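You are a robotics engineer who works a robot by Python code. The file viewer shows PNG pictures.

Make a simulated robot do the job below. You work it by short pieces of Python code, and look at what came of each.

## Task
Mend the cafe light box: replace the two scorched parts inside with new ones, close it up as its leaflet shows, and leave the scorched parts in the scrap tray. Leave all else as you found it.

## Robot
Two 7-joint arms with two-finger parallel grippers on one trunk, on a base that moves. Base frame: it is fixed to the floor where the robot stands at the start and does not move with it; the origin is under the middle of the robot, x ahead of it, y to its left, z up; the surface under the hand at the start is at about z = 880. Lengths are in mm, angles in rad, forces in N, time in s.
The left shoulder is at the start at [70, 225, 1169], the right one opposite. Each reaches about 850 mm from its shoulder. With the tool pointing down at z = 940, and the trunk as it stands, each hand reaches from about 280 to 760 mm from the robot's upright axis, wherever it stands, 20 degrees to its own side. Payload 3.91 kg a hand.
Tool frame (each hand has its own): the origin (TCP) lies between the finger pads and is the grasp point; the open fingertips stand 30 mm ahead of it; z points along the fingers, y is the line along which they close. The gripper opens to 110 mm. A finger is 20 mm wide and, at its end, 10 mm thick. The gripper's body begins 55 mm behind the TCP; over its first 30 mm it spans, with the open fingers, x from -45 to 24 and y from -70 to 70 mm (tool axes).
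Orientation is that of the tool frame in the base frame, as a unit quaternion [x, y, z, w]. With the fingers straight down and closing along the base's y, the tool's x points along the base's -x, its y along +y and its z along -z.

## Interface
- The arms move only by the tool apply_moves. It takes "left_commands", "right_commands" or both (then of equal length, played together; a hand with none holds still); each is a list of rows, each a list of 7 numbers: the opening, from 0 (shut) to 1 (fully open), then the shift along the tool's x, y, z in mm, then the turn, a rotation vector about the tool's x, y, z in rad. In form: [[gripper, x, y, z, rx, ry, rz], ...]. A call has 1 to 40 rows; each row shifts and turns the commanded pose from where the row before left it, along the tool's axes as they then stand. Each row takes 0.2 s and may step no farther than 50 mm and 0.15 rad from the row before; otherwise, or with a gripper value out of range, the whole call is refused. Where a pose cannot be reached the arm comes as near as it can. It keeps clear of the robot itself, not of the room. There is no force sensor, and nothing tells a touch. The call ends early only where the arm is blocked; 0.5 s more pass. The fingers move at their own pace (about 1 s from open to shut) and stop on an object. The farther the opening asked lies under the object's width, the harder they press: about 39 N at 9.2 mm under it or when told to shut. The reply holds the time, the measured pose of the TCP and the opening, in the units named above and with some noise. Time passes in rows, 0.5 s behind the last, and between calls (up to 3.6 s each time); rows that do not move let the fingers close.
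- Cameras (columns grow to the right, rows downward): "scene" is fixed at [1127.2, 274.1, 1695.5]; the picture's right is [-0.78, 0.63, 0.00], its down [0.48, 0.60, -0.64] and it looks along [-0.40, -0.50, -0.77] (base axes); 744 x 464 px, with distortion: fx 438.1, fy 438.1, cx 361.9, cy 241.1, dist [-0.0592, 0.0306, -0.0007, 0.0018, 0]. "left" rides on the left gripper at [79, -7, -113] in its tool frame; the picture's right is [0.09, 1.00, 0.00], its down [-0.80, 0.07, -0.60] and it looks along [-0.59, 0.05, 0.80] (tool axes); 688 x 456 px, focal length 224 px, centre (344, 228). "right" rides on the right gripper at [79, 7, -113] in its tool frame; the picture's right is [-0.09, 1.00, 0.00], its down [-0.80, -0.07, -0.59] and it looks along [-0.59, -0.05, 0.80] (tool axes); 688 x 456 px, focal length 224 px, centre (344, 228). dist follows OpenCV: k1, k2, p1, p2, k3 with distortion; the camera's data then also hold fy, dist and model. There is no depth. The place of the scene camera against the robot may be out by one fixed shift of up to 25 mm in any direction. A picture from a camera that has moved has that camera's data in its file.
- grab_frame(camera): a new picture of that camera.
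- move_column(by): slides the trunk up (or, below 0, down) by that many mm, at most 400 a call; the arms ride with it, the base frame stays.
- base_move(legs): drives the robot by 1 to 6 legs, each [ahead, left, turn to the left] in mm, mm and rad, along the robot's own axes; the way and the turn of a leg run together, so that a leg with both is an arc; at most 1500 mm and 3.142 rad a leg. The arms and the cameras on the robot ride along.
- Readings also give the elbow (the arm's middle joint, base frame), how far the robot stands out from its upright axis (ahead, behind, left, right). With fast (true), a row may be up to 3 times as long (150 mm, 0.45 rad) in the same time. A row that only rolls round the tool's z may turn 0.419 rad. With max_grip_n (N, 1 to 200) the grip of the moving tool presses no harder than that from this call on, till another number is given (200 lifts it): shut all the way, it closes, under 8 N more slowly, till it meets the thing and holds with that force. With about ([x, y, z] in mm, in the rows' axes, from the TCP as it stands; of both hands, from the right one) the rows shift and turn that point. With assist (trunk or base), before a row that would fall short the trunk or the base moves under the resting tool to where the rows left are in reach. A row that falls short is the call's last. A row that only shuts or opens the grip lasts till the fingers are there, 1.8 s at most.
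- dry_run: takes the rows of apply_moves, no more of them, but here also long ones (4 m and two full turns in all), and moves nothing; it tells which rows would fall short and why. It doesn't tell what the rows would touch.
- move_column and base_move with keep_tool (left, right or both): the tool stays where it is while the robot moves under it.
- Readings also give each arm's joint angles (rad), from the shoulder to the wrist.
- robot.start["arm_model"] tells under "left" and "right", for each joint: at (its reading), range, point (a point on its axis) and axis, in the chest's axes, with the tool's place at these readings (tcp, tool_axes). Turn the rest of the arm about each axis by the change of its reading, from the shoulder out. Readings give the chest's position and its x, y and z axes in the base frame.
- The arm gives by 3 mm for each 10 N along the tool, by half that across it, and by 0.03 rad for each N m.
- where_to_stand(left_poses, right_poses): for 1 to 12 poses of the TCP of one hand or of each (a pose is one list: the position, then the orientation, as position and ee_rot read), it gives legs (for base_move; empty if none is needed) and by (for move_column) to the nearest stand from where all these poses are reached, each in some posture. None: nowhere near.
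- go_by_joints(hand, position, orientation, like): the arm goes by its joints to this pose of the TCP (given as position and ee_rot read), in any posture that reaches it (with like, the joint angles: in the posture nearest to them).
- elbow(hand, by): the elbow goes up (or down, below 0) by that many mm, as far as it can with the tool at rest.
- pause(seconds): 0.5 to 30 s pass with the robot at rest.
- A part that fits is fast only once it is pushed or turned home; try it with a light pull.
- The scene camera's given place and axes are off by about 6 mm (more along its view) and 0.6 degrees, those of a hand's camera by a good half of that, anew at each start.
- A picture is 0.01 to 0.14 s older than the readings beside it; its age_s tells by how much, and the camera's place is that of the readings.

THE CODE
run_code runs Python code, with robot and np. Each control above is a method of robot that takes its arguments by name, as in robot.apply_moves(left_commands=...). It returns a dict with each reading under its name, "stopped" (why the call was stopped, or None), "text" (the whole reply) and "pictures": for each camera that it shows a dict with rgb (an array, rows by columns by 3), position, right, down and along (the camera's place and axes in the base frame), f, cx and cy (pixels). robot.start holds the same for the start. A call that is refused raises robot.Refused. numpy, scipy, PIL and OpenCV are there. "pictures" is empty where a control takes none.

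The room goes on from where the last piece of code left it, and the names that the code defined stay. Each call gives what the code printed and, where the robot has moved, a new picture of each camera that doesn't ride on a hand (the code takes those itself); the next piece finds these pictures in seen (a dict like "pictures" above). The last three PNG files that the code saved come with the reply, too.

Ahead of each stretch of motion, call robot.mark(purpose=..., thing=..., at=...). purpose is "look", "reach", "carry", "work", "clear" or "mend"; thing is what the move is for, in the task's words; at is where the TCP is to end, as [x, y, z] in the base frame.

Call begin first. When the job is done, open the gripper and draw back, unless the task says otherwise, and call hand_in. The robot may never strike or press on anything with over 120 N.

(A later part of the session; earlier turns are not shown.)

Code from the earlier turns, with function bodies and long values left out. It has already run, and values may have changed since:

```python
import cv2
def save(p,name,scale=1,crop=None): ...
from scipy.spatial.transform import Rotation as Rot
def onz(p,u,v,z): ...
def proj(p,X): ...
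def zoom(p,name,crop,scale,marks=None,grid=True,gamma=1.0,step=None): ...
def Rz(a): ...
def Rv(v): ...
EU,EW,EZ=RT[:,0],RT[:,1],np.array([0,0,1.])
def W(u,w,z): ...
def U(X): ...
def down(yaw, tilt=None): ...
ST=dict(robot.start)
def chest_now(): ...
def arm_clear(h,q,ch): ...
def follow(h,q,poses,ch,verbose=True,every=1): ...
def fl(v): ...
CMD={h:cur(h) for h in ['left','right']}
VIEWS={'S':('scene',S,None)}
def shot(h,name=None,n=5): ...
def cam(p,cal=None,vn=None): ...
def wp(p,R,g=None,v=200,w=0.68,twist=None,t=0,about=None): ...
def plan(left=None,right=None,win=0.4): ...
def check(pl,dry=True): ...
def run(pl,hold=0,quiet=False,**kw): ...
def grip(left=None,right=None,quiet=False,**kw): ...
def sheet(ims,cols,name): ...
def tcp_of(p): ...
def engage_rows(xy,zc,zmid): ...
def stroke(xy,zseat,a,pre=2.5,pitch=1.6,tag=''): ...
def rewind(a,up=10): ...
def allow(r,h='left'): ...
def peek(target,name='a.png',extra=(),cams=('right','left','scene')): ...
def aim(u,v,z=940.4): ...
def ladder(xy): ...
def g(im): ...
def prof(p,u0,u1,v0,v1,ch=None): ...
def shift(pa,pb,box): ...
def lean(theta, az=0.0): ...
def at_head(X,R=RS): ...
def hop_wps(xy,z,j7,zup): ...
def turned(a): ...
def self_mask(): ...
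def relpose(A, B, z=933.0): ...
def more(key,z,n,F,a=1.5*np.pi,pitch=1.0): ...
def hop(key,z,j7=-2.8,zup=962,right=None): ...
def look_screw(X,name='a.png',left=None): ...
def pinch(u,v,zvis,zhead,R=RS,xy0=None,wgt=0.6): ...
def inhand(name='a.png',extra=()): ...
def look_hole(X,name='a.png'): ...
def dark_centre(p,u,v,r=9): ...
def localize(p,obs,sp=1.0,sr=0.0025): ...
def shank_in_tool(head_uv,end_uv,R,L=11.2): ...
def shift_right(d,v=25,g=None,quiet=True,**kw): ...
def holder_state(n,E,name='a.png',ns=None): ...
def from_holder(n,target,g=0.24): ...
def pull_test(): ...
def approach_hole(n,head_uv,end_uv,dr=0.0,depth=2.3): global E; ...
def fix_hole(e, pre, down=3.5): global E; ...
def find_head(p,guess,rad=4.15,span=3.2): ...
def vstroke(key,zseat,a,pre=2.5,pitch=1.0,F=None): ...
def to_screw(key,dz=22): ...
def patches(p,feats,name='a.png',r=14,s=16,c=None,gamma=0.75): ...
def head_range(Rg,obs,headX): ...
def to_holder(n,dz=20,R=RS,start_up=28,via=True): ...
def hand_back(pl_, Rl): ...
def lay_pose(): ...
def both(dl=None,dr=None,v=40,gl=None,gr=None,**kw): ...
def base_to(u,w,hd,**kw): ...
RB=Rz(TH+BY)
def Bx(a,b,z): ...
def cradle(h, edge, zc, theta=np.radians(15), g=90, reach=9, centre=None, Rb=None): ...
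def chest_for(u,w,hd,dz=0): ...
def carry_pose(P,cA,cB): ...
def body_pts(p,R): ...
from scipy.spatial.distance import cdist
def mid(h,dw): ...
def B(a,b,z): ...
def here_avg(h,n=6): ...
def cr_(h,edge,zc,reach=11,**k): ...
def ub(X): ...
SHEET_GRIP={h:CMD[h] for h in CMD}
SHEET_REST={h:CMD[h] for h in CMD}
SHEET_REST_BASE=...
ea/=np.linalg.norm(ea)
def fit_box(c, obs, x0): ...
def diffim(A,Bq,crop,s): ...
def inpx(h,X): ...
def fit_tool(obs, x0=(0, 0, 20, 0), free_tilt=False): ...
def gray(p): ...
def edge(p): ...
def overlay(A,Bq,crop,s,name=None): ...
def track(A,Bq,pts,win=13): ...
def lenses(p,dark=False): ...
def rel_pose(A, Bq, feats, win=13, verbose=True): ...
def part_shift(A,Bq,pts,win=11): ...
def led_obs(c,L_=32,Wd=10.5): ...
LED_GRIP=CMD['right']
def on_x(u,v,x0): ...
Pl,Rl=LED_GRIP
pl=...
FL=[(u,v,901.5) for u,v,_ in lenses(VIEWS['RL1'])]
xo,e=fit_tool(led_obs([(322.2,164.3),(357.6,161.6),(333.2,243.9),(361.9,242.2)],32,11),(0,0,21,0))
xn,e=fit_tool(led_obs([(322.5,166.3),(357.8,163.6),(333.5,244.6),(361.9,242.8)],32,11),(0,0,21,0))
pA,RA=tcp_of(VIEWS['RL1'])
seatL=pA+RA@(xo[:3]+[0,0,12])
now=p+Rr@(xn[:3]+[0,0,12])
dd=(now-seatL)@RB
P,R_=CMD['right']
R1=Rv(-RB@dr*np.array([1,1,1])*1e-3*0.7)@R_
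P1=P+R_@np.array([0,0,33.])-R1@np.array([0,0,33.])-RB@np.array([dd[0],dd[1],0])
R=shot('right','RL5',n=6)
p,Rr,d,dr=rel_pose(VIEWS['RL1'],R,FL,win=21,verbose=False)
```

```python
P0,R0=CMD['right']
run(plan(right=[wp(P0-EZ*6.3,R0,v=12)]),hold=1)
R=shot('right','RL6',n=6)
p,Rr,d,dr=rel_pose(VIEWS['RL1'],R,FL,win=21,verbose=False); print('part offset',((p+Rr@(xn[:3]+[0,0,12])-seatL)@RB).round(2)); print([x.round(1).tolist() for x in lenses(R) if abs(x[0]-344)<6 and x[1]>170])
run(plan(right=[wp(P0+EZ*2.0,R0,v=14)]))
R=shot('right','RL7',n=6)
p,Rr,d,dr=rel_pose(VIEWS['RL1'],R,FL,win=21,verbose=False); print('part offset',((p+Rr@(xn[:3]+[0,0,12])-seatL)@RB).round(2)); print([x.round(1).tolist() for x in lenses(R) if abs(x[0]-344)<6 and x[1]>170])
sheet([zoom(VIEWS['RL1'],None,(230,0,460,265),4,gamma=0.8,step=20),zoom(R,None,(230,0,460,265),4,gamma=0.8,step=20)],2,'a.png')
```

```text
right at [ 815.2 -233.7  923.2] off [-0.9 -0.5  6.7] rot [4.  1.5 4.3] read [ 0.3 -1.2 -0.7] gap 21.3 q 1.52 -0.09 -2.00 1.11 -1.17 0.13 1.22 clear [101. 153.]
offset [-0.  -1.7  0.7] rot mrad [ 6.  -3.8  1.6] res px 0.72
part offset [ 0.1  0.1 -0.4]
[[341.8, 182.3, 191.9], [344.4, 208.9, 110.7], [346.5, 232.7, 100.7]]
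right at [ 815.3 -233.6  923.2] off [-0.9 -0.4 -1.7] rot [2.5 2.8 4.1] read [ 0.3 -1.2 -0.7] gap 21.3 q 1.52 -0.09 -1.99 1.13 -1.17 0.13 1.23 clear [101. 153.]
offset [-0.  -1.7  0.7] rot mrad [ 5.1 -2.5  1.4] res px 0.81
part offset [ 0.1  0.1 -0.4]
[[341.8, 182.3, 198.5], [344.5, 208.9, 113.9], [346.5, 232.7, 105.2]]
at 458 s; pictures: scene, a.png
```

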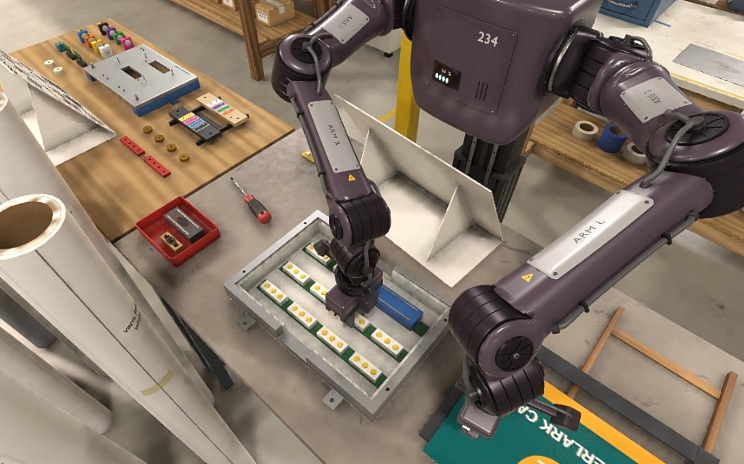

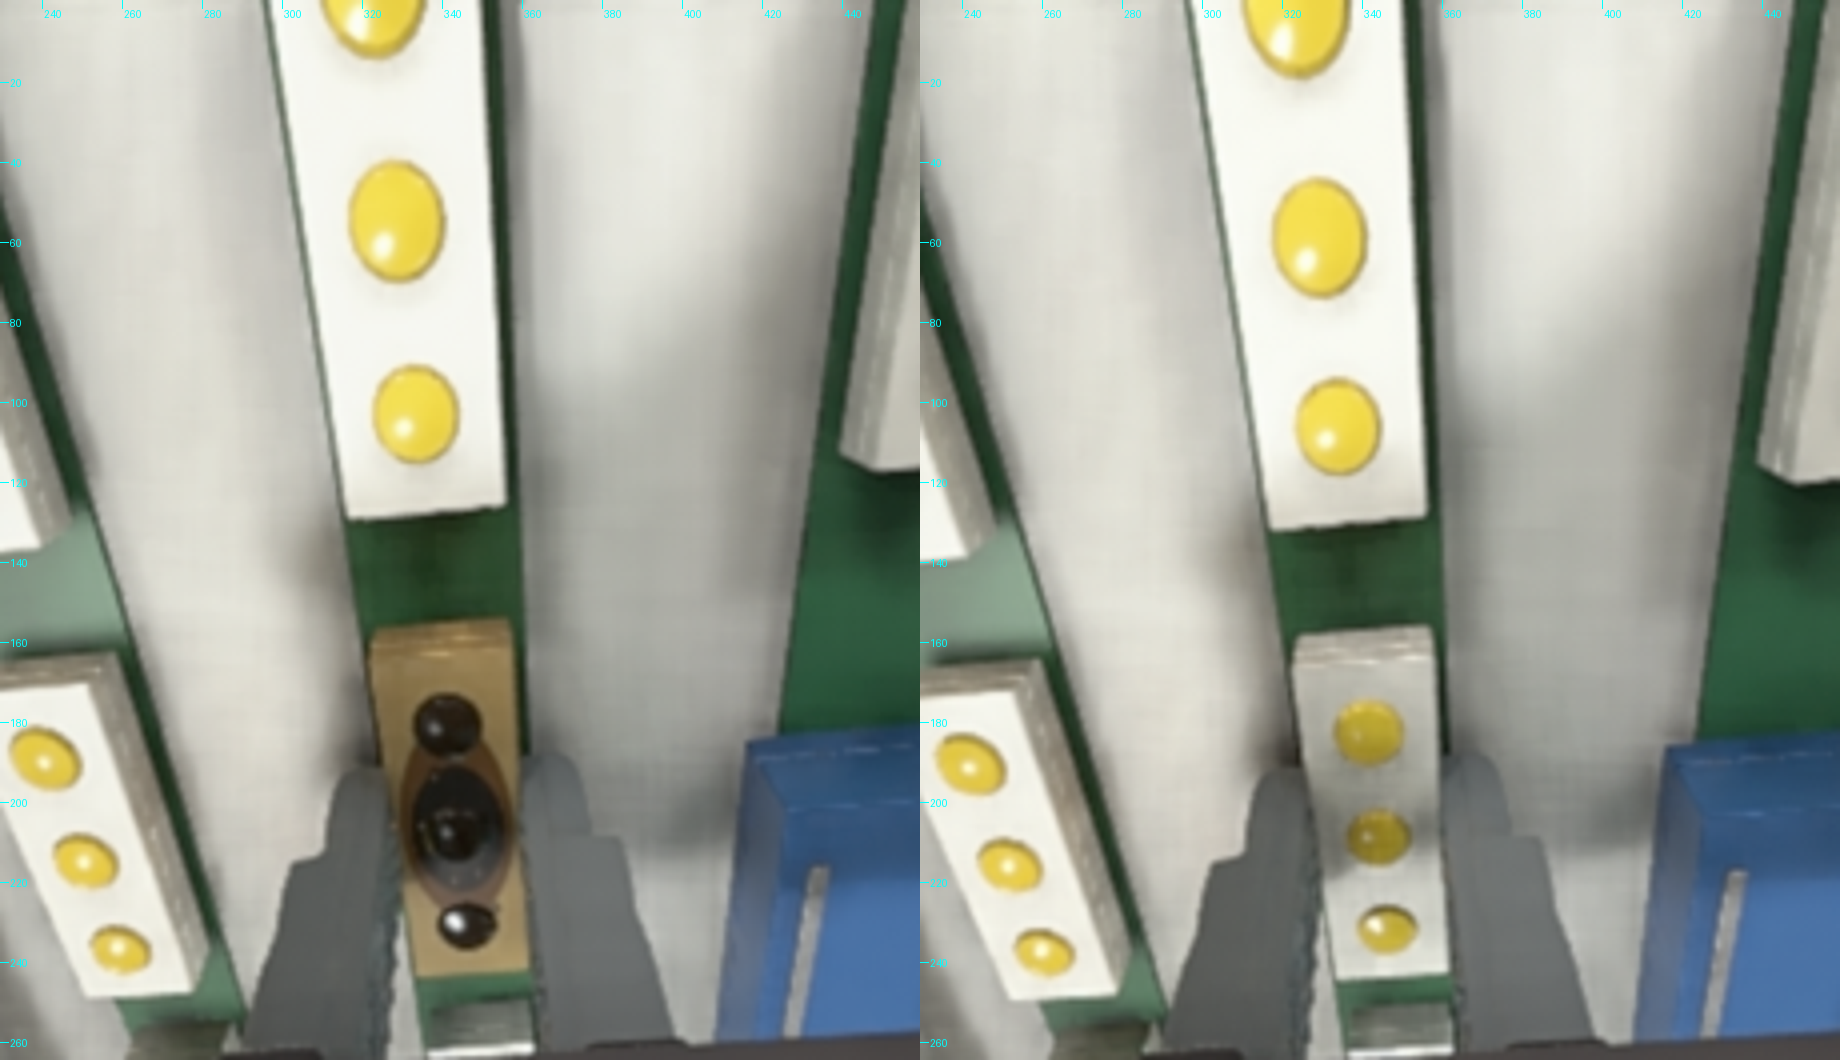

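```python
ch0=chest_now(); hdS=SHEET_REST_BASE[1]; ch1=chest_for(321,96,hdS); h0=np.arctan2(ch0[1][1,0],ch0[1][0,0])
PRE={'left':(SHEET_REST['left'][0]+W(30,-10,85),SHEET_REST['left'][1]),'right':(SHEET_REST['right'][0]+W(25,-10,85),SHEET_REST['right'][1])}
PRE0={h:carry_pose(PRE[h],ch1,ch0) for h in PRE}; print({h:U(PRE0[h][0]) for h in PRE})
Pn=P0
pl=plan(left=[wp(PRE0['left'][0]+W(0,60,0),PRE0['left'][1],v=100),wp(*PRE0['left'],v=70)],right=[wp(Pn+EZ*50,R0,v=120),wp(*PRE0['right'],v=150,g=90/110)],win=0.45)
check(pl)
print([round(cdist(body_pts(*a),body_pts(*b)).min()) for a,b in zip(pl['left'][0],pl['right'][0])]); print([U(p[0]).round().tolist() for p in pl['right'][0]],pl['right'][1])
for h in ('left','right'):
    q,mc,me=follow(h,ST[h+'_joint angles'],pl[h][0],ch0,False)
    print(h,np.array([np.round(arm_clear(h,q,chest_for(320+t,-284.6+(96+284.6)*t,h0+(hdS-h0)*t))) for t in np.linspace(0,1,10)]).T)
```

```text
{'left': array([ 894.8,  -99.4, 1019.6]), 'right': array([ 735.9, -123.9, 1020.8])}
left n=12 err [0.1 0. ] minclear [156.6 257.2]  1.75  0.24 -2.23  0.93 -1.37  0.70  0.78 elbow [ 690.   -5. 1358.] clear arm 157 hand 267
right n=12 err [0. 0.] minclear [74.5 58.9]  1.71 -0.28 -1.83  1.42 -1.29 -0.08  1.55 elbow [ 676. -409. 1352.] clear arm 74 hand 59
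every row is in reach
[191, 177, 156, 132, 104, 72, 38, 27, 36, 43, 38, 39]
[[816.0, -233.0, 928.0], [816.0, -233.0, 938.0], [816.0, -233.0, 953.0], [812.0, -228.0, 968.0], [804.0, -217.0, 979.0], [793.0, -201.0, 987.0], [780.0, -184.0, 994.0], [768.0, -168.0, 1002.0], [756.0, -151.0, 1009.0], [745.0, -136.0, 1015.0], [738.0, -127.0, 1019.0], [736.0, -124.0, 1021.0]] [np.float64(0.0), np.float64(0.0), np.float64(0.0), np.float64(0.0), np.float64(0.8181818181818182), np.float64(0.8181818181818182), np.float64(0.8181818181818182), np.float64(0.8181818181818182), np.float64(0.8181818181818182), np.float64(0.8181818181818182), np.float64(0.8181818181818182), np.float64(0.8181818181818182)]
left [[157. 175. 198. 224. 253. 283. 315. 349. 383. 418.]
 [267. 275. 281. 290. 302. 317. 335. 354. 376. 399.]]
right [[ 75.  82.  98. 119. 132. 133. 134. 134. 135. 138.]
 [ 59.  67.  75.  96. 123. 136. 157. 183. 211. 242.]]
at 458 s; pictures: scene
```

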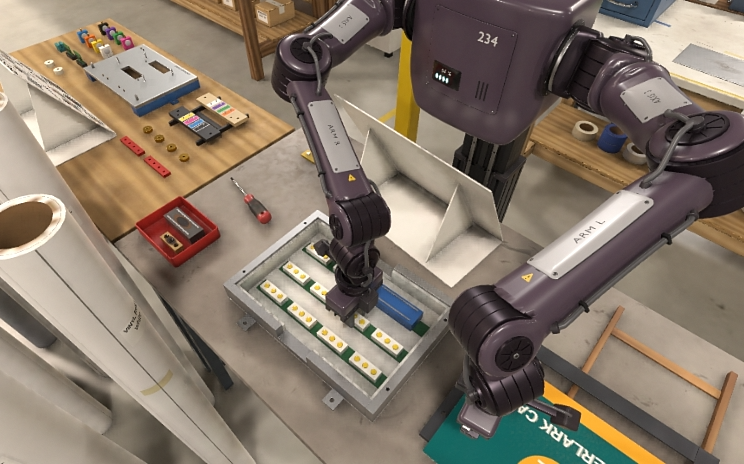

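```python
PRE={'left':(SHEET_REST['left'][0]+W(28,75,85),SHEET_REST['left'][1]),'right':(SHEET_REST['right'][0]+W(22,-45,80),SHEET_REST['right'][1])}
PRE0={h:carry_pose(PRE[h],ch1,ch0) for h in PRE}; print({h:U(PRE0[h][0]) for h in PRE})
robot.mark(purpose='clear',thing='new LED module',at=fl(P0+EZ*50))
run(plan(right=[wp(P0,R0,v=10,g=0.33,t=0.5)],win=0.1),quiet=True); print(ST['right_finger_gap'])
assert ST['right_finger_gap']>28
pl=plan(left=[wp(*PRE0['left'],v=100)],right=[wp(P0+EZ*50,R0,v=120),wp(*PRE0['right'],v=150,g=90/110)],win=0.45)
dd=[round(cdist(body_pts(*a),body_pts(*b)).min()) for a,b in zip(pl['left'][0],pl['right'][0])]; print(dd); check(pl,dry=False)
assert min(dd)>50
robot.mark(purpose='reach',thing='face and diffuser',at=fl(SHEET_REST['right'][0]))
run(pl)
base_to(321,98,hdS)
L=shot('left','L34'); R=shot('right','R34'); S=shot('scene','S34',n=8); save(L,'b.png',2); save(R,'c.png',2)
zoom(S,'a.png',(210,200,480,430),5,gamma=0.9)
```

```text
{'left': array([ 880. ,  -15.7, 1019.6]), 'right': array([ 738.2, -158.9, 1015.8])}
35.9
[193, 184, 170, 148, 121, 89, 67, 59, 60]
left n=9 err [0. 0.] minclear [172.9 257.1]  1.80  0.43 -2.28  1.04 -1.35  0.66  0.68 elbow [ 672.   52. 1368.] clear arm 173 hand 266
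right n=9 err [0. 0.] minclear [78.4 59.3]  1.71 -0.16 -1.84  1.55 -1.27 -0.12  1.55 elbow [ 685. -442. 1352.] clear arm 78 hand 59
left at [ 878.9  -15.8 1020. ] off [-1.  -0.1  0.4] rot [0.2 1.  2.5] read [0.3 0.9 1.5] gap 89.7 q 1.80 0.44 -2.27 1.03 -1.37 0.65 0.67 clear [173. 266.]
right at [ 737.2 -160.4 1016.3] off [-1.  -1.5  0.5] rot [ 1.4 -1.6 -0.1] read [ 1.   0.2 -0.4] gap 89.6 q 1.71 -0.16 -1.84 1.55 -1.27 -0.12 1.55 clear [79. 60.]
base at [316.8  90.2   0. ] 0.02
left at [ 915.3  272.9 1020.1] off [-1.4  0.   0.1] rot [ 2.2 -1.   1.2] read [1.4 0.1 2.8] gap 89.7 q 1.80 0.44 -2.27 1.03 -1.37 0.65 0.67 clear [426. 458.]
right at [ 752.8  150.  1016.1] off [-1.7 -3.2  0.1] rot [ 0.1 -1.  -0.9] read [ 1.9 -0.7 -0.6] gap 89.6 q 1.71 -0.16 -1.84 1.55 -1.27 -0.12 1.55 clear [136. 206.]
at 464 s; pictures: scene, b.png, c.png, a.png
```

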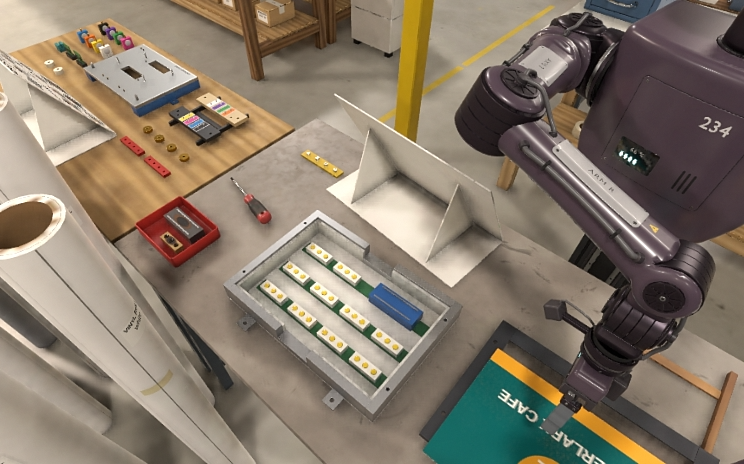

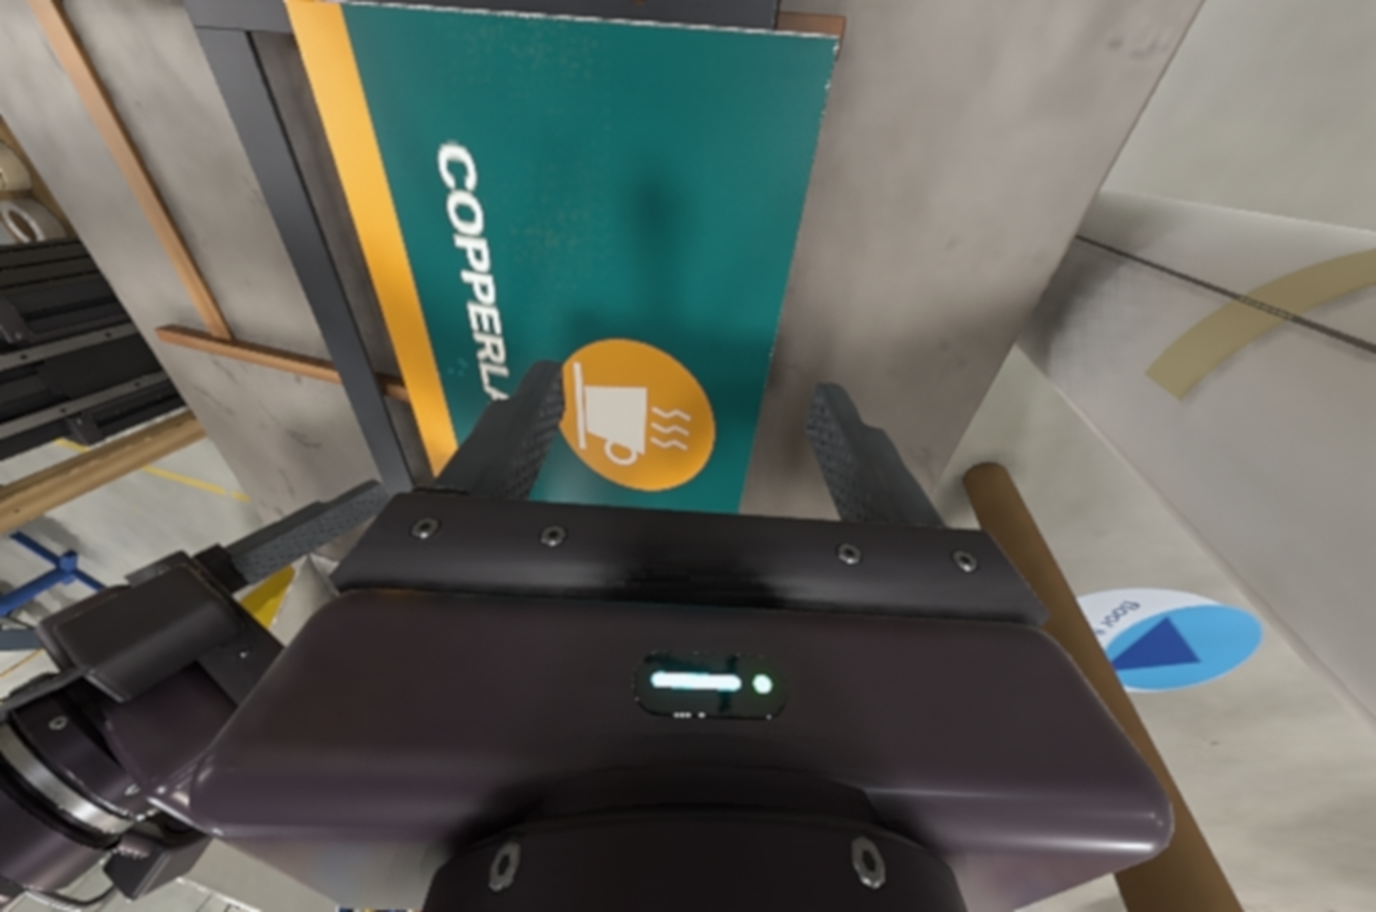

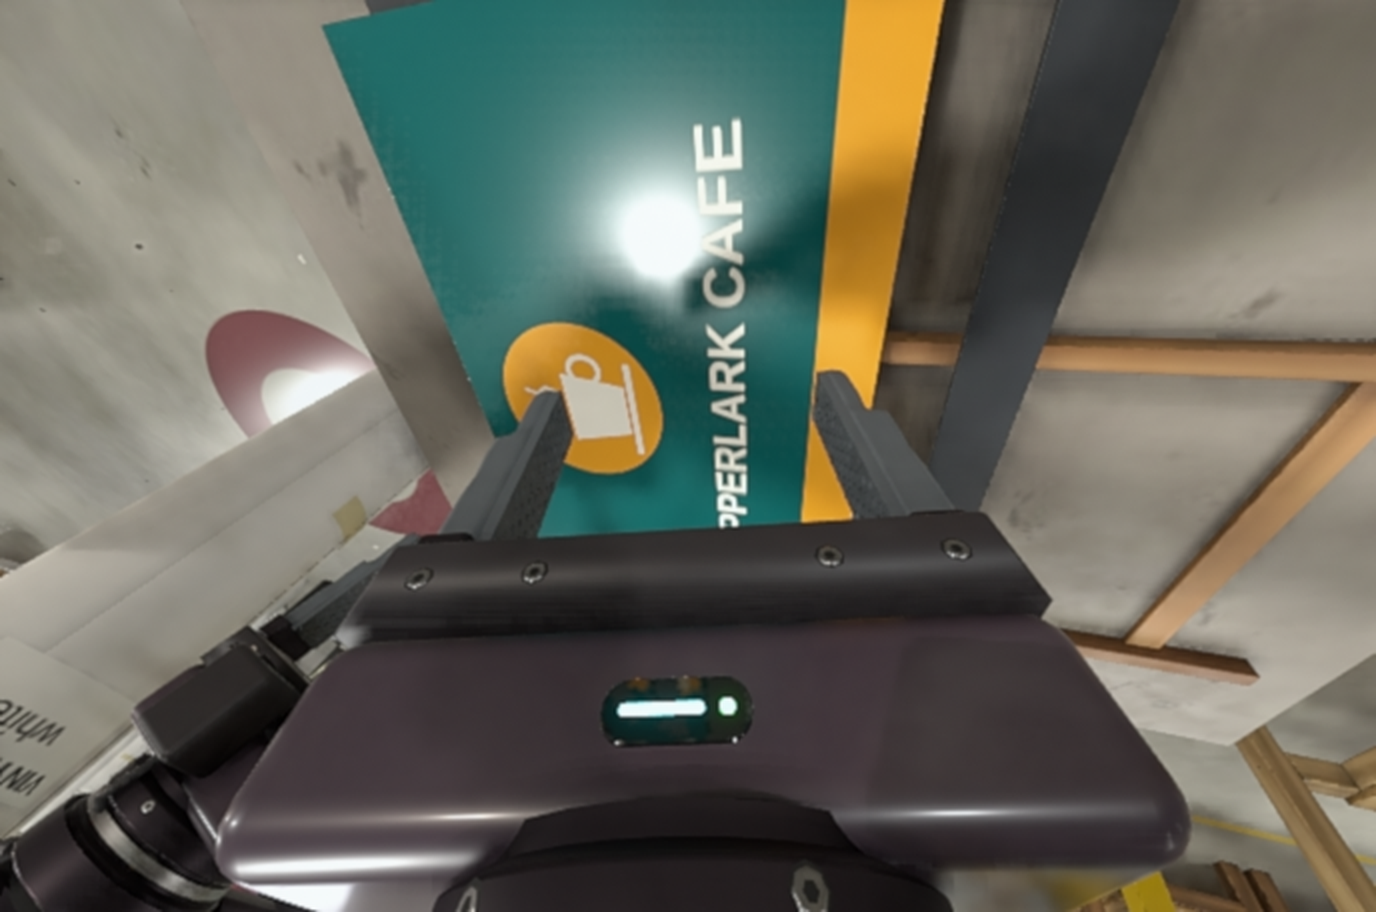

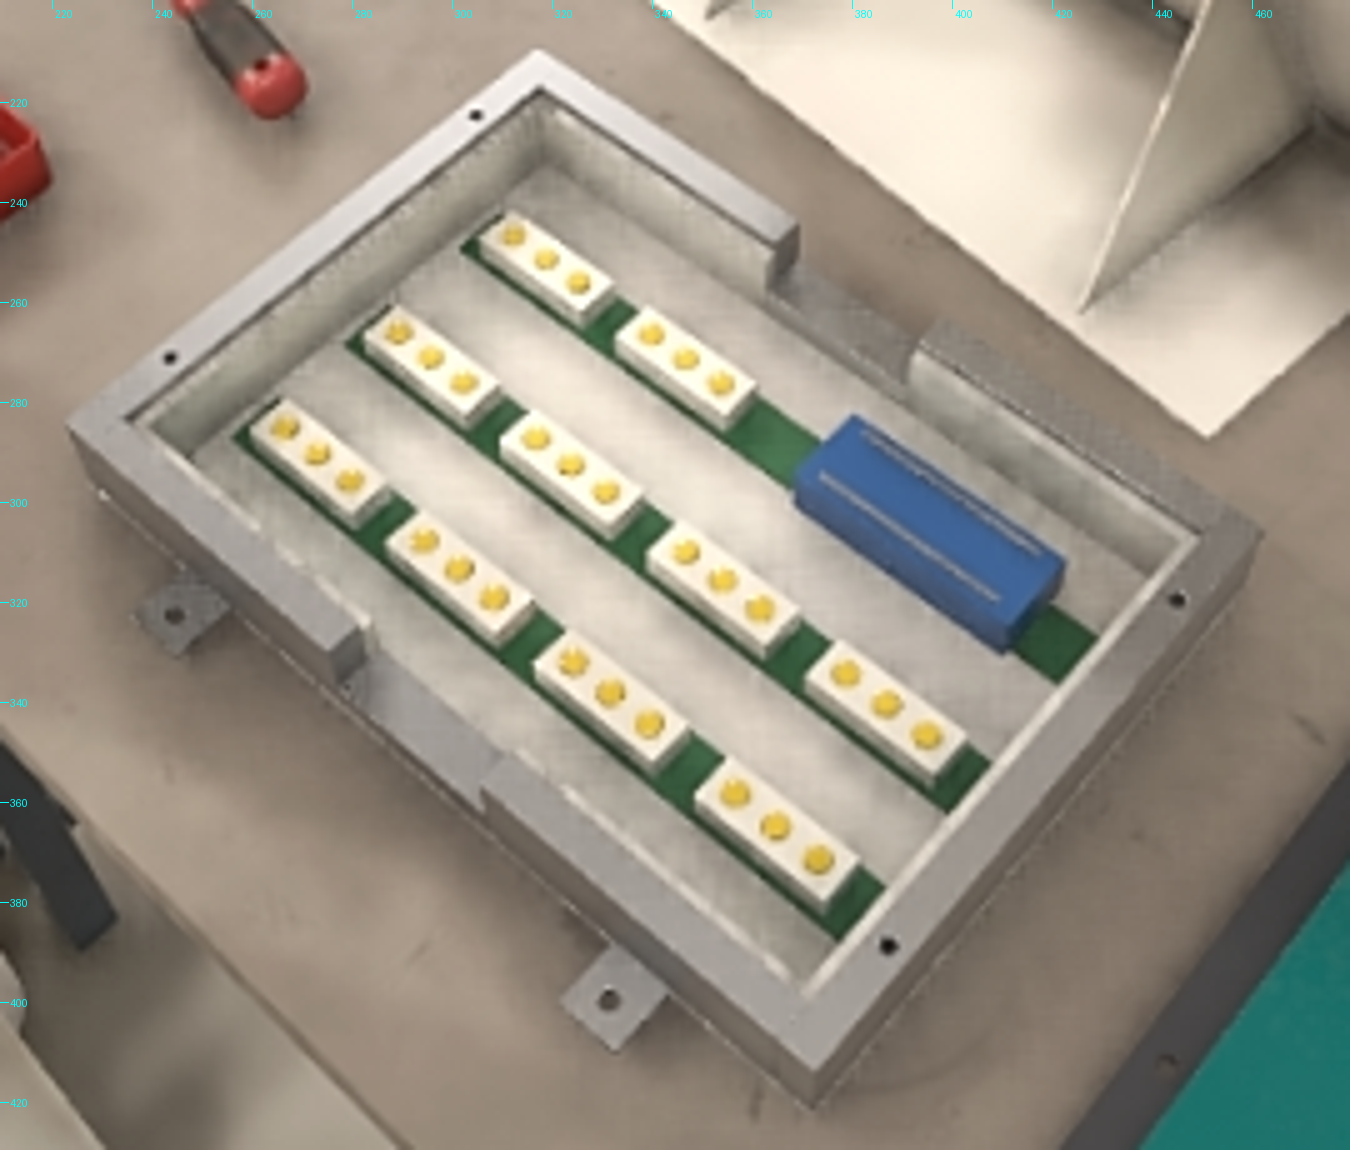

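```python
def face_feats(A,z,other=None,n=14,win=15):
    a=A['rgb'].astype(int); g=cv2.cvtColor(A['rgb'],cv2.COLOR_RGB2GRAY)
    def okmask(a):
        mx=a.max(2); mn=a.min(2); sat=(mx-mn)/np.maximum(mx,1); m=((sat>0.3)&(a[...,1]>45))|(mn>135)
        m=cv2.morphologyEx(m.astype(np.uint8),cv2.MORPH_CLOSE,np.ones((5,5),np.uint8)); m[258:]=0; return cv2.erode(m,np.ones((win+4,win+4),np.uint8),borderValue=0)
    m=okmask(a); green=((a[...,1]-a[...,0]>35)|(a[...,0]-a[...,2]>110)).astype(np.uint8); green[258:]=0
    nn,lab,st,_=cv2.connectedComponentsWithStats(cv2.morphologyEx(green,cv2.MORPH_CLOSE,np.ones((7,7),np.uint8))); k=1+np.argmax(st[1:,4])
    hull=np.zeros_like(m); cv2.fillConvexPoly(hull,cv2.convexHull(np.argwhere(lab==k)[:,::-1].astype(np.int32)),1); m=m*cv2.erode(hull,np.ones((win+4,win+4),np.uint8))
    P=cv2.goodFeaturesToTrack(g,60,0.08,12,mask=m,blockSize=7).reshape(-1,2); out=[]
    mo=None if other is None else okmask(other['rgb'].astype(int))
    for u,v in P:
        if other is not None:
            uu,vv=proj(cam(other),onz(cam(A),u,v,z)).round().astype(int)
            if not(0<uu<688 and 0<vv<456 and mo[vv,uu]): continue
        out.append((float(u),float(v),z))
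    return out[:n]
res={}
for h,ref,now in (('left','LS5',L),('right','RS5',R)):
    F=face_feats(VIEWS[ref],911,now); print(h,len(F))
    res[h]=rel_pose(VIEWS[ref],now,F,win=15)
    print('   reading minus picture',U(tcp_of(now)[0]-res[h][0]),'ref',U(tcp_of(VIEWS[ref])[0]))
```

```text
left 13
   (169.0, 140.0) [240.4 179.2] 0.97
   (183.0, 140.0) [249.6 179.7] 0.954
   (177.0, 115.0) [248.6 166.5] 0.956
   (159.0, 114.0) [237.2 165.2] 0.946
   (150.0, 87.0) [234.7 151.7] 0.963
   (164.0, 82.0) [244.3 150.4] 0.922
   (167.0, 97.0) [244.5 157.8] 0.979
   (167.0, 126.0) [240.8 171.9] 0.98
   (154.0, 64.0) [240.4 141.9] 0.975
   (153.0, 47.0) [241.8 134.2] 0.939
   (302.0, 163.0) [321.4 194.6] 0.989
   (256.0, 164.0) [293.8 194.1] 0.969
   (309.0, 180.0) [325.4 204.3] 0.877
offset [14.9 69.  86.1] rot mrad [ 1.3 -2.2 -2.7] res px 0.35
   reading minus picture [-0.1  2.2  0.9] ref [901.3 201.7 933.1]
right 14
   (304.0, 245.0) [363.1 236.4] 0.964
   (309.0, 222.0) [370.3 220.2] 0.984
   (296.0, 229.0) [359.5 225.2] 0.982
   (306.0, 209.0) [370.  211.8] 0.958
   (303.0, 189.0) [370.4 198.8] 0.987
   (295.0, 153.0) [370.  176.7] 0.987
   (238.0, 21.0) [357.6 105.9] 0.643
   (274.0, 151.0) [355.4 175.1] 0.989
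   (286.0, 175.0) [360.6 189.8] 0.987
   (258.0, 77.0) [355.5 134.9] 0.814
   (274.0, 75.0) [366.1 134.1] 0.968
   (279.0, 162.0) [357.5 181.9] 0.985
   (245.0, 45.0) [358.6 115.2] 0.557
   (234.0, 215.0) [314.4 215.7] 0.982
offset [ 33.4 -52.3  81.6] rot mrad [ 2.1 -4.3 -2.5] res px 6.6
   reading minus picture [-0.7 -0.9  0.8] ref [719.6 202.9 933.7]
at 464 s; pictures: none, as the robot has not moved
```

```python
tg={}
for h,ref,s in (('left','LS5',1),('right','RS5',-1)):
    pr,Rr=tcp_of(VIEWS[ref]); p,Rn=res[h][:2]
    tg[h]=(CMD[h][0]+(pr-p),Rr@Rn.T@CMD[h][1]); print(h,U(tg[h][0]),1000*Rot.from_matrix(Rr@Rn.T).as_rotvec())
pl=plan(**{h:[wp(tg[h][0]+EZ*40+s*ea*1.5,tg[h][1],v=110),wp(tg[h][0]+EZ*22+s*ea*1,tg[h][1],v=70),wp(tg[h][0]+EZ*0.5,tg[h][1],v=50)] for h,s in (('left',1),('right',-1))},win=0.4)
print([round(cdist(body_pts(*a),body_pts(*b)).min()) for a,b in zip(pl['left'][0],pl['right'][0])]); print([U(p[0]).round().tolist() for p in pl['right'][0]])
run(pl)
L=shot('left','L35'); R=shot('right','R35')
for h,ref,now in (('left','LS5',L),('right','RS5',R)):
    F=face_feats(VIEWS[ref],911,now); res[h]=rel_pose(VIEWS[ref],now,F,win=15,verbose=False)
sheet([zoom(L,None,(200,0,520,280),3,gamma=0.8),zoom(R,None,(200,0,520,280),3,gamma=0.7)],2,'b.png')
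```

```text
left [902.6 203.8 933.9] [-1.6  1.9  2.7]
right [720.6 205.2 934.4] [-2.9  3.9  2.5]
[57, 57, 63, 66, 62, 63, 62, 61, 60, 60]
[[752.0, 156.0, 1013.0], [746.0, 166.0, 1006.0], [737.0, 179.0, 996.0], [728.0, 192.0, 985.0], [722.0, 201.0, 974.0], [719.0, 205.0, 962.0], [720.0, 205.0, 952.0], [720.0, 205.0, 943.0], [721.0, 205.0, 937.0], [721.0, 205.0, 935.0]]
left at [900.9 204.6 934.6] off [-1.7  0.8  0.2] rot [ 1.2 -0.7  0.8] read [2.2 2.3 0.7] gap 89.7 q 1.60 0.30 -2.20 0.94 -1.25 0.57 0.81 clear [415. 413.]
right at [720.1 204.6 935.1] off [-0.5 -0.6  0.2] rot [ 1.1 -5.9 -2.1] read [ 0.3  0.  -1.6] gap 89.6 q 1.52 -0.36 -1.95 1.36 -1.21 -0.25 1.57 clear [101. 247.]
offset [0.7 2.8 1.2] rot mrad [ 0.2 -1.1 -2.1] res px 0.14
offset [0.1 1.7 0.7] rot mrad [-0.4 -4.3 -3.2] res px 0.1
at 467 s; pictures: scene, b.png
```

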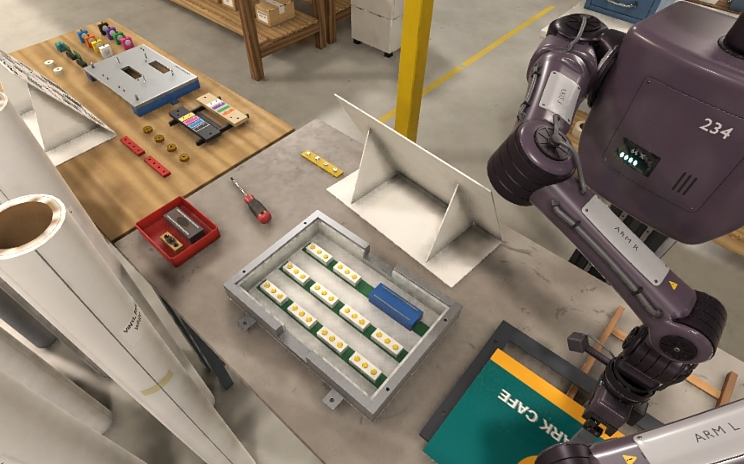

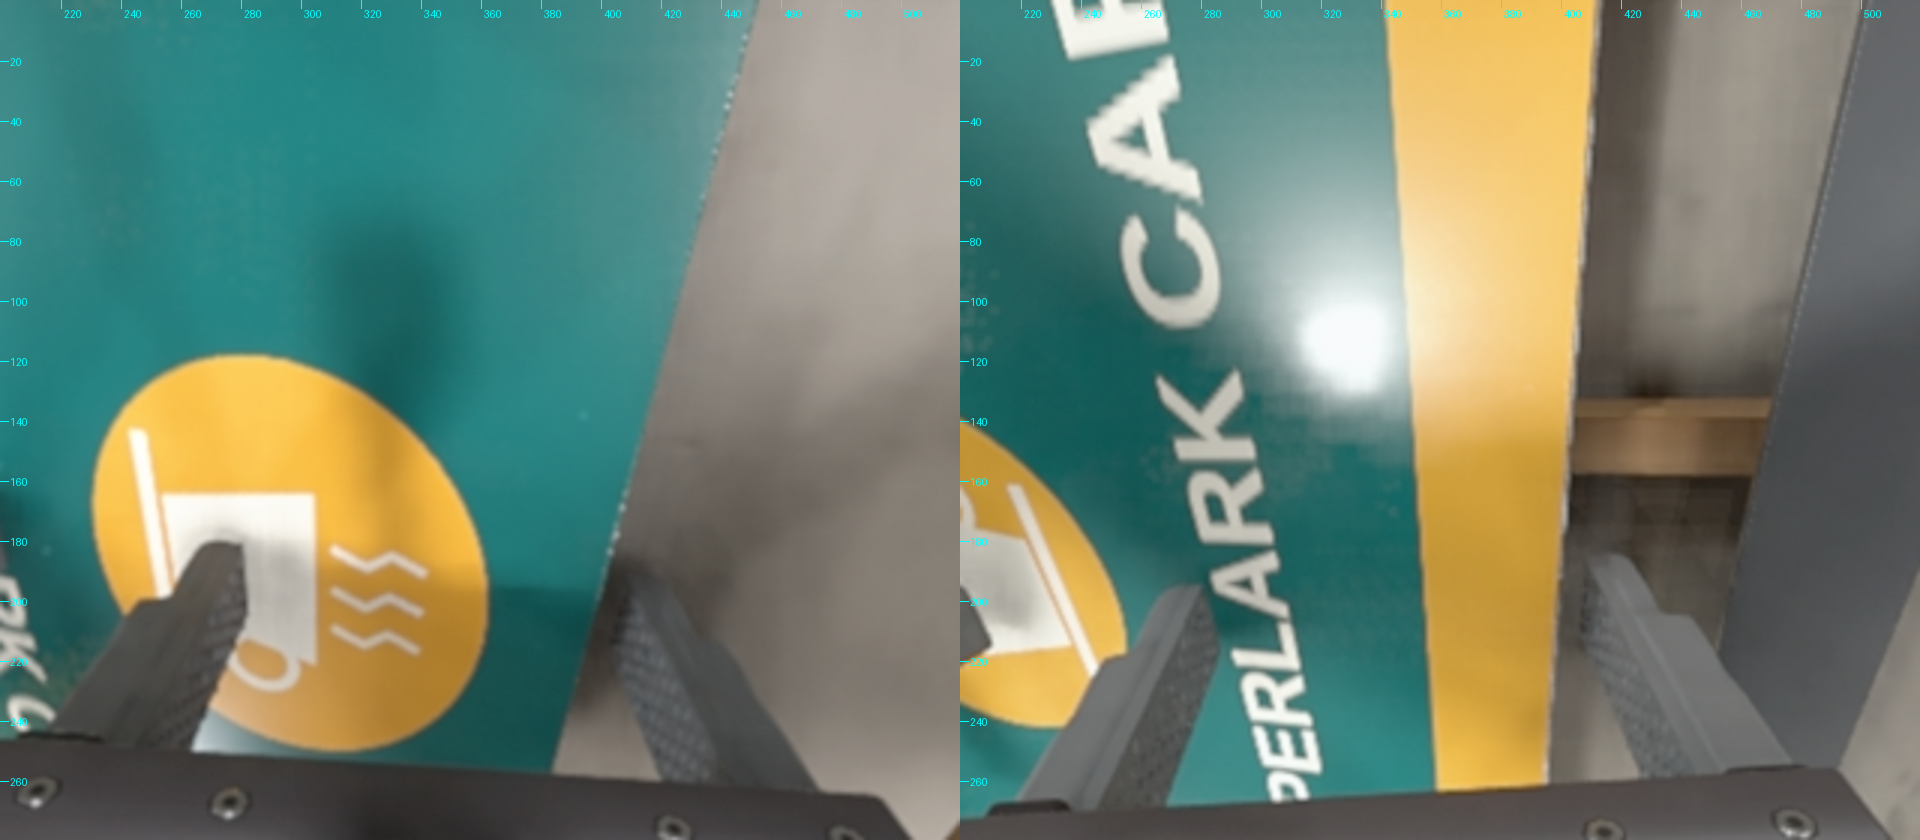

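```python
ew=np.cross(EZ,ea)
dl=-ea*13.7-ew*1.5-EZ*0.5; dr_=ea*13.1-ew*0.7
pl=plan(left=[wp(CMD['left'][0]+dl*0.45,CMD['left'][1],v=25),wp(CMD['left'][0]+dl,CMD['left'][1],v=14)],right=[wp(CMD['right'][0]+dr_*0.45,CMD['right'][1],v=25),wp(CMD['right'][0]+dr_,CMD['right'][1],v=14)],win=0.3)
run(pl)
robot.mark(purpose='carry',thing='face and diffuser',at=fl(SHEET_GRIP['right'][0]))
if ST['left_finger_gap']>90.5 and ST['right_finger_gap']>90.3:
    d=W(0,-42,0)
    run(plan(**{h:[wp(CMD[h][0]+EZ*10,CMD[h][1],v=18),wp(CMD[h][0]+EZ*36,CMD[h][1],v=45),wp(CMD[h][0]+d+EZ*66,CMD[h][1],v=50)] for h in CMD},win=0.6))
L=shot('left','L36'); R=shot('right','R36')
sheet([zoom(L,None,(200,0,520,280),3,gamma=0.8),zoom(R,None,(200,0,520,280),3,gamma=0.7)],2,'b.png')
```

```text
left at [893.9 204.7 935.2] off [5.  2.4 1.3] rot [  0.9 -16.3   1.6] read [0.1 0.  1.2] gap 91.1 q 1.61 0.35 -2.16 1.04 -1.24 0.50 0.86 clear [420. 405.]
right at [729.3 204.6 933.2] off [-4.4  0.1 -1.7] rot [-0.3 11.4  4.6] read [-0.7 -1.1  1.3] gap 91.2 q 1.51 -0.36 -1.95 1.32 -1.20 -0.22 1.53 clear [101. 252.]
left at [ 892.3  162.  1001.2] off [3.4 1.7 1.3] rot [  0.7 -16.9  -0.3] read [ 0.2 -0.4  0.7] gap 91.1 q 1.74 0.28 -2.17 1.09 -1.30 0.60 0.94 clear [401. 365.]
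right at [728.6 163.9 999.7] off [-5.1  1.4 -1.2] rot [-1.1 11.   3. ] read [ 1.   0.1 -1.1] gap 91.2 q 1.67 -0.20 -1.86 1.57 -1.27 -0.15 1.60 clear [130. 205.]
at 472 s; pictures: scene, b.png
```

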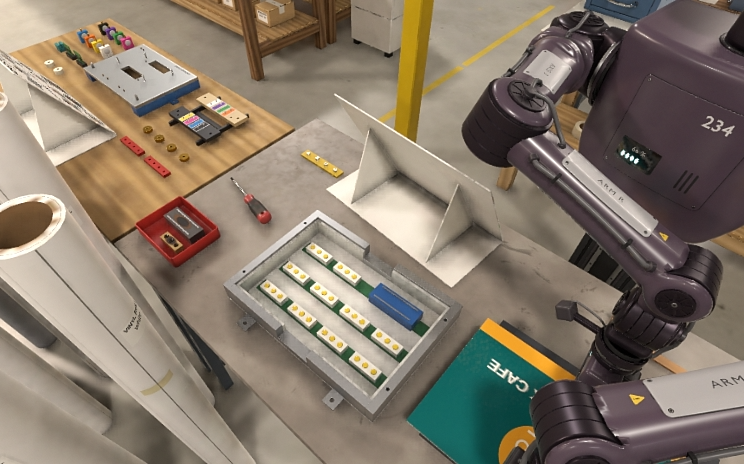

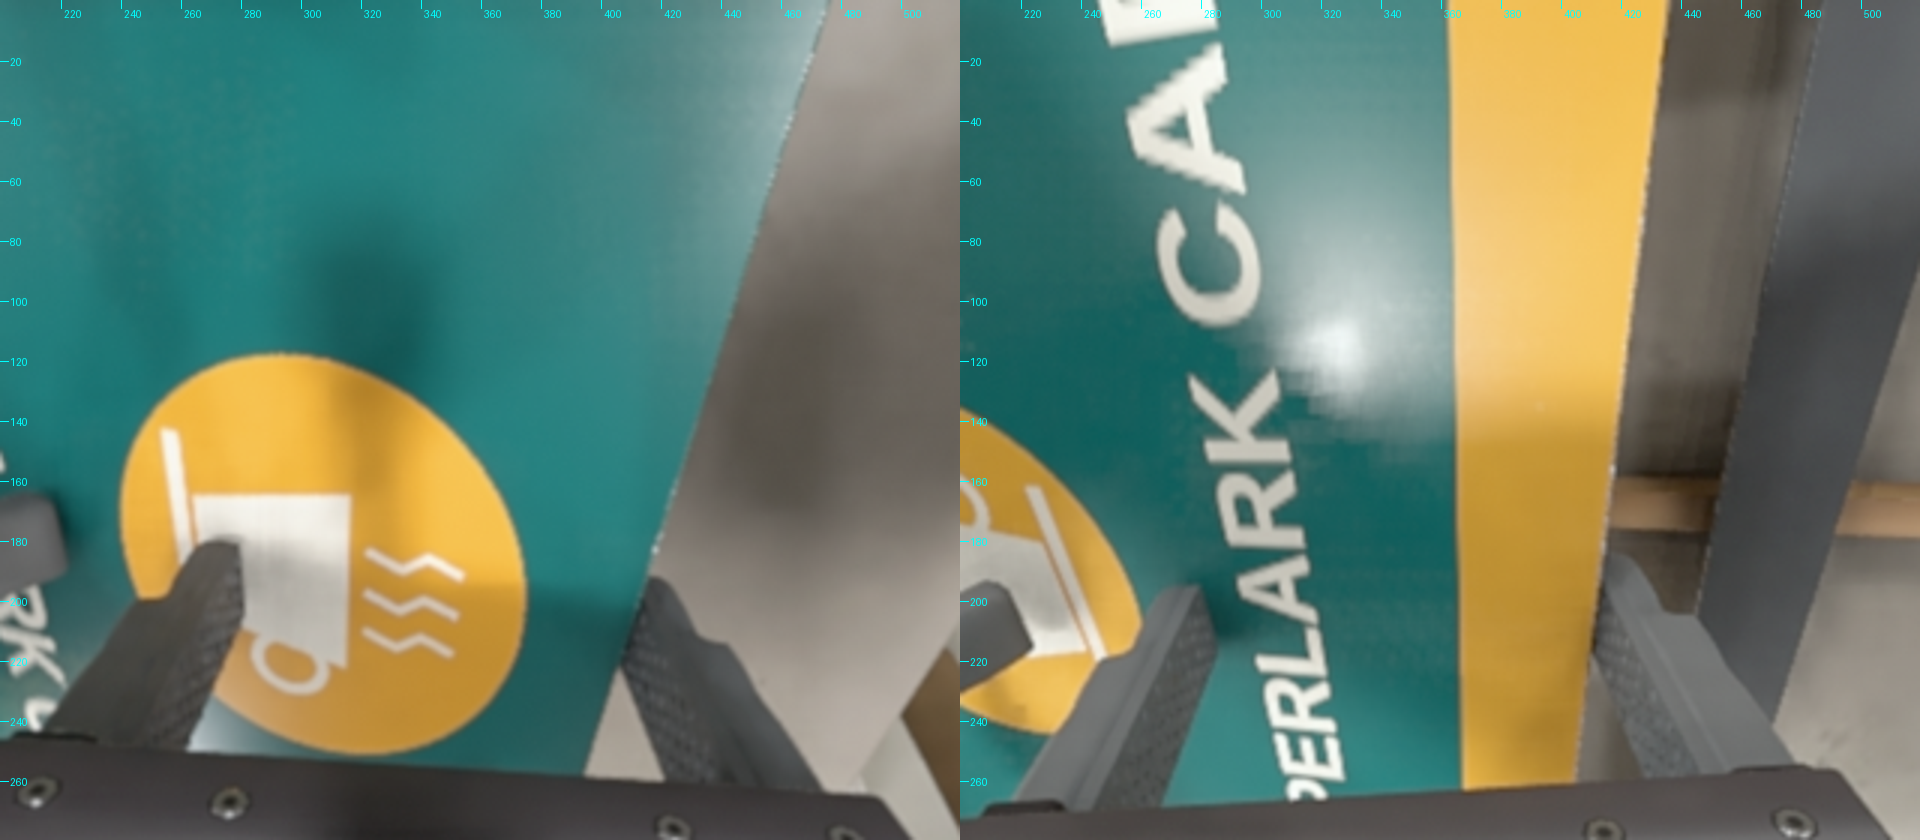

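```python
hd=np.arctan2(chest_now()[1][1,0],chest_now()[1][0,0])
print('right',np.array([np.round(arm_clear('right',ST['right_joint angles'],chest_for(316.4,w,hd+0.01))) for w in np.linspace(90,-353,10)]).T)
base_to(316.4,-353.4,hd+0.010)
L=shot('left','L37',n=8); R=shot('right','R37',n=8); S=shot('scene','S37',n=8)
sheet([zoom(VIEWS['LS2'],None,(330,0,570,280),4,gamma=0.8),zoom(L,None,(330,0,570,280),4,gamma=0.8)],2,'a.png')
sheet([zoom(VIEWS['RS2'],None,(330,0,570,280),4,gamma=0.6),zoom(R,None,(330,0,570,280),4,gamma=0.6)],2,'b.png')
```

```text
right [[130. 129. 129. 128. 100.  74.  64.  68.  72.  77.]
 [208. 166. 129. 103.  90.  67.  66.  65.  70.  74.]]
base at [ 317.4 -349.7    0. ] 0.022
left at [ 889.2 -279.9 1001.9] off [3.1 3.1 1.2] rot [ -1.6 -16.7  -0.4] read [ 0.8 -0.4  0.4] gap 91.2 q 1.75 0.28 -2.17 1.09 -1.30 0.60 0.94 clear [132. 249.]
right at [ 726.7 -280.5  999.9] off [-4.2  1.3 -1.7] rot [-0.3 10.9  2.7] read [-1.2 -1.6 -0.6] gap 91.5 q 1.67 -0.19 -1.85 1.57 -1.27 -0.15 1.61 clear [76. 72.]
at 475 s; pictures: scene, a.png, b.png
```

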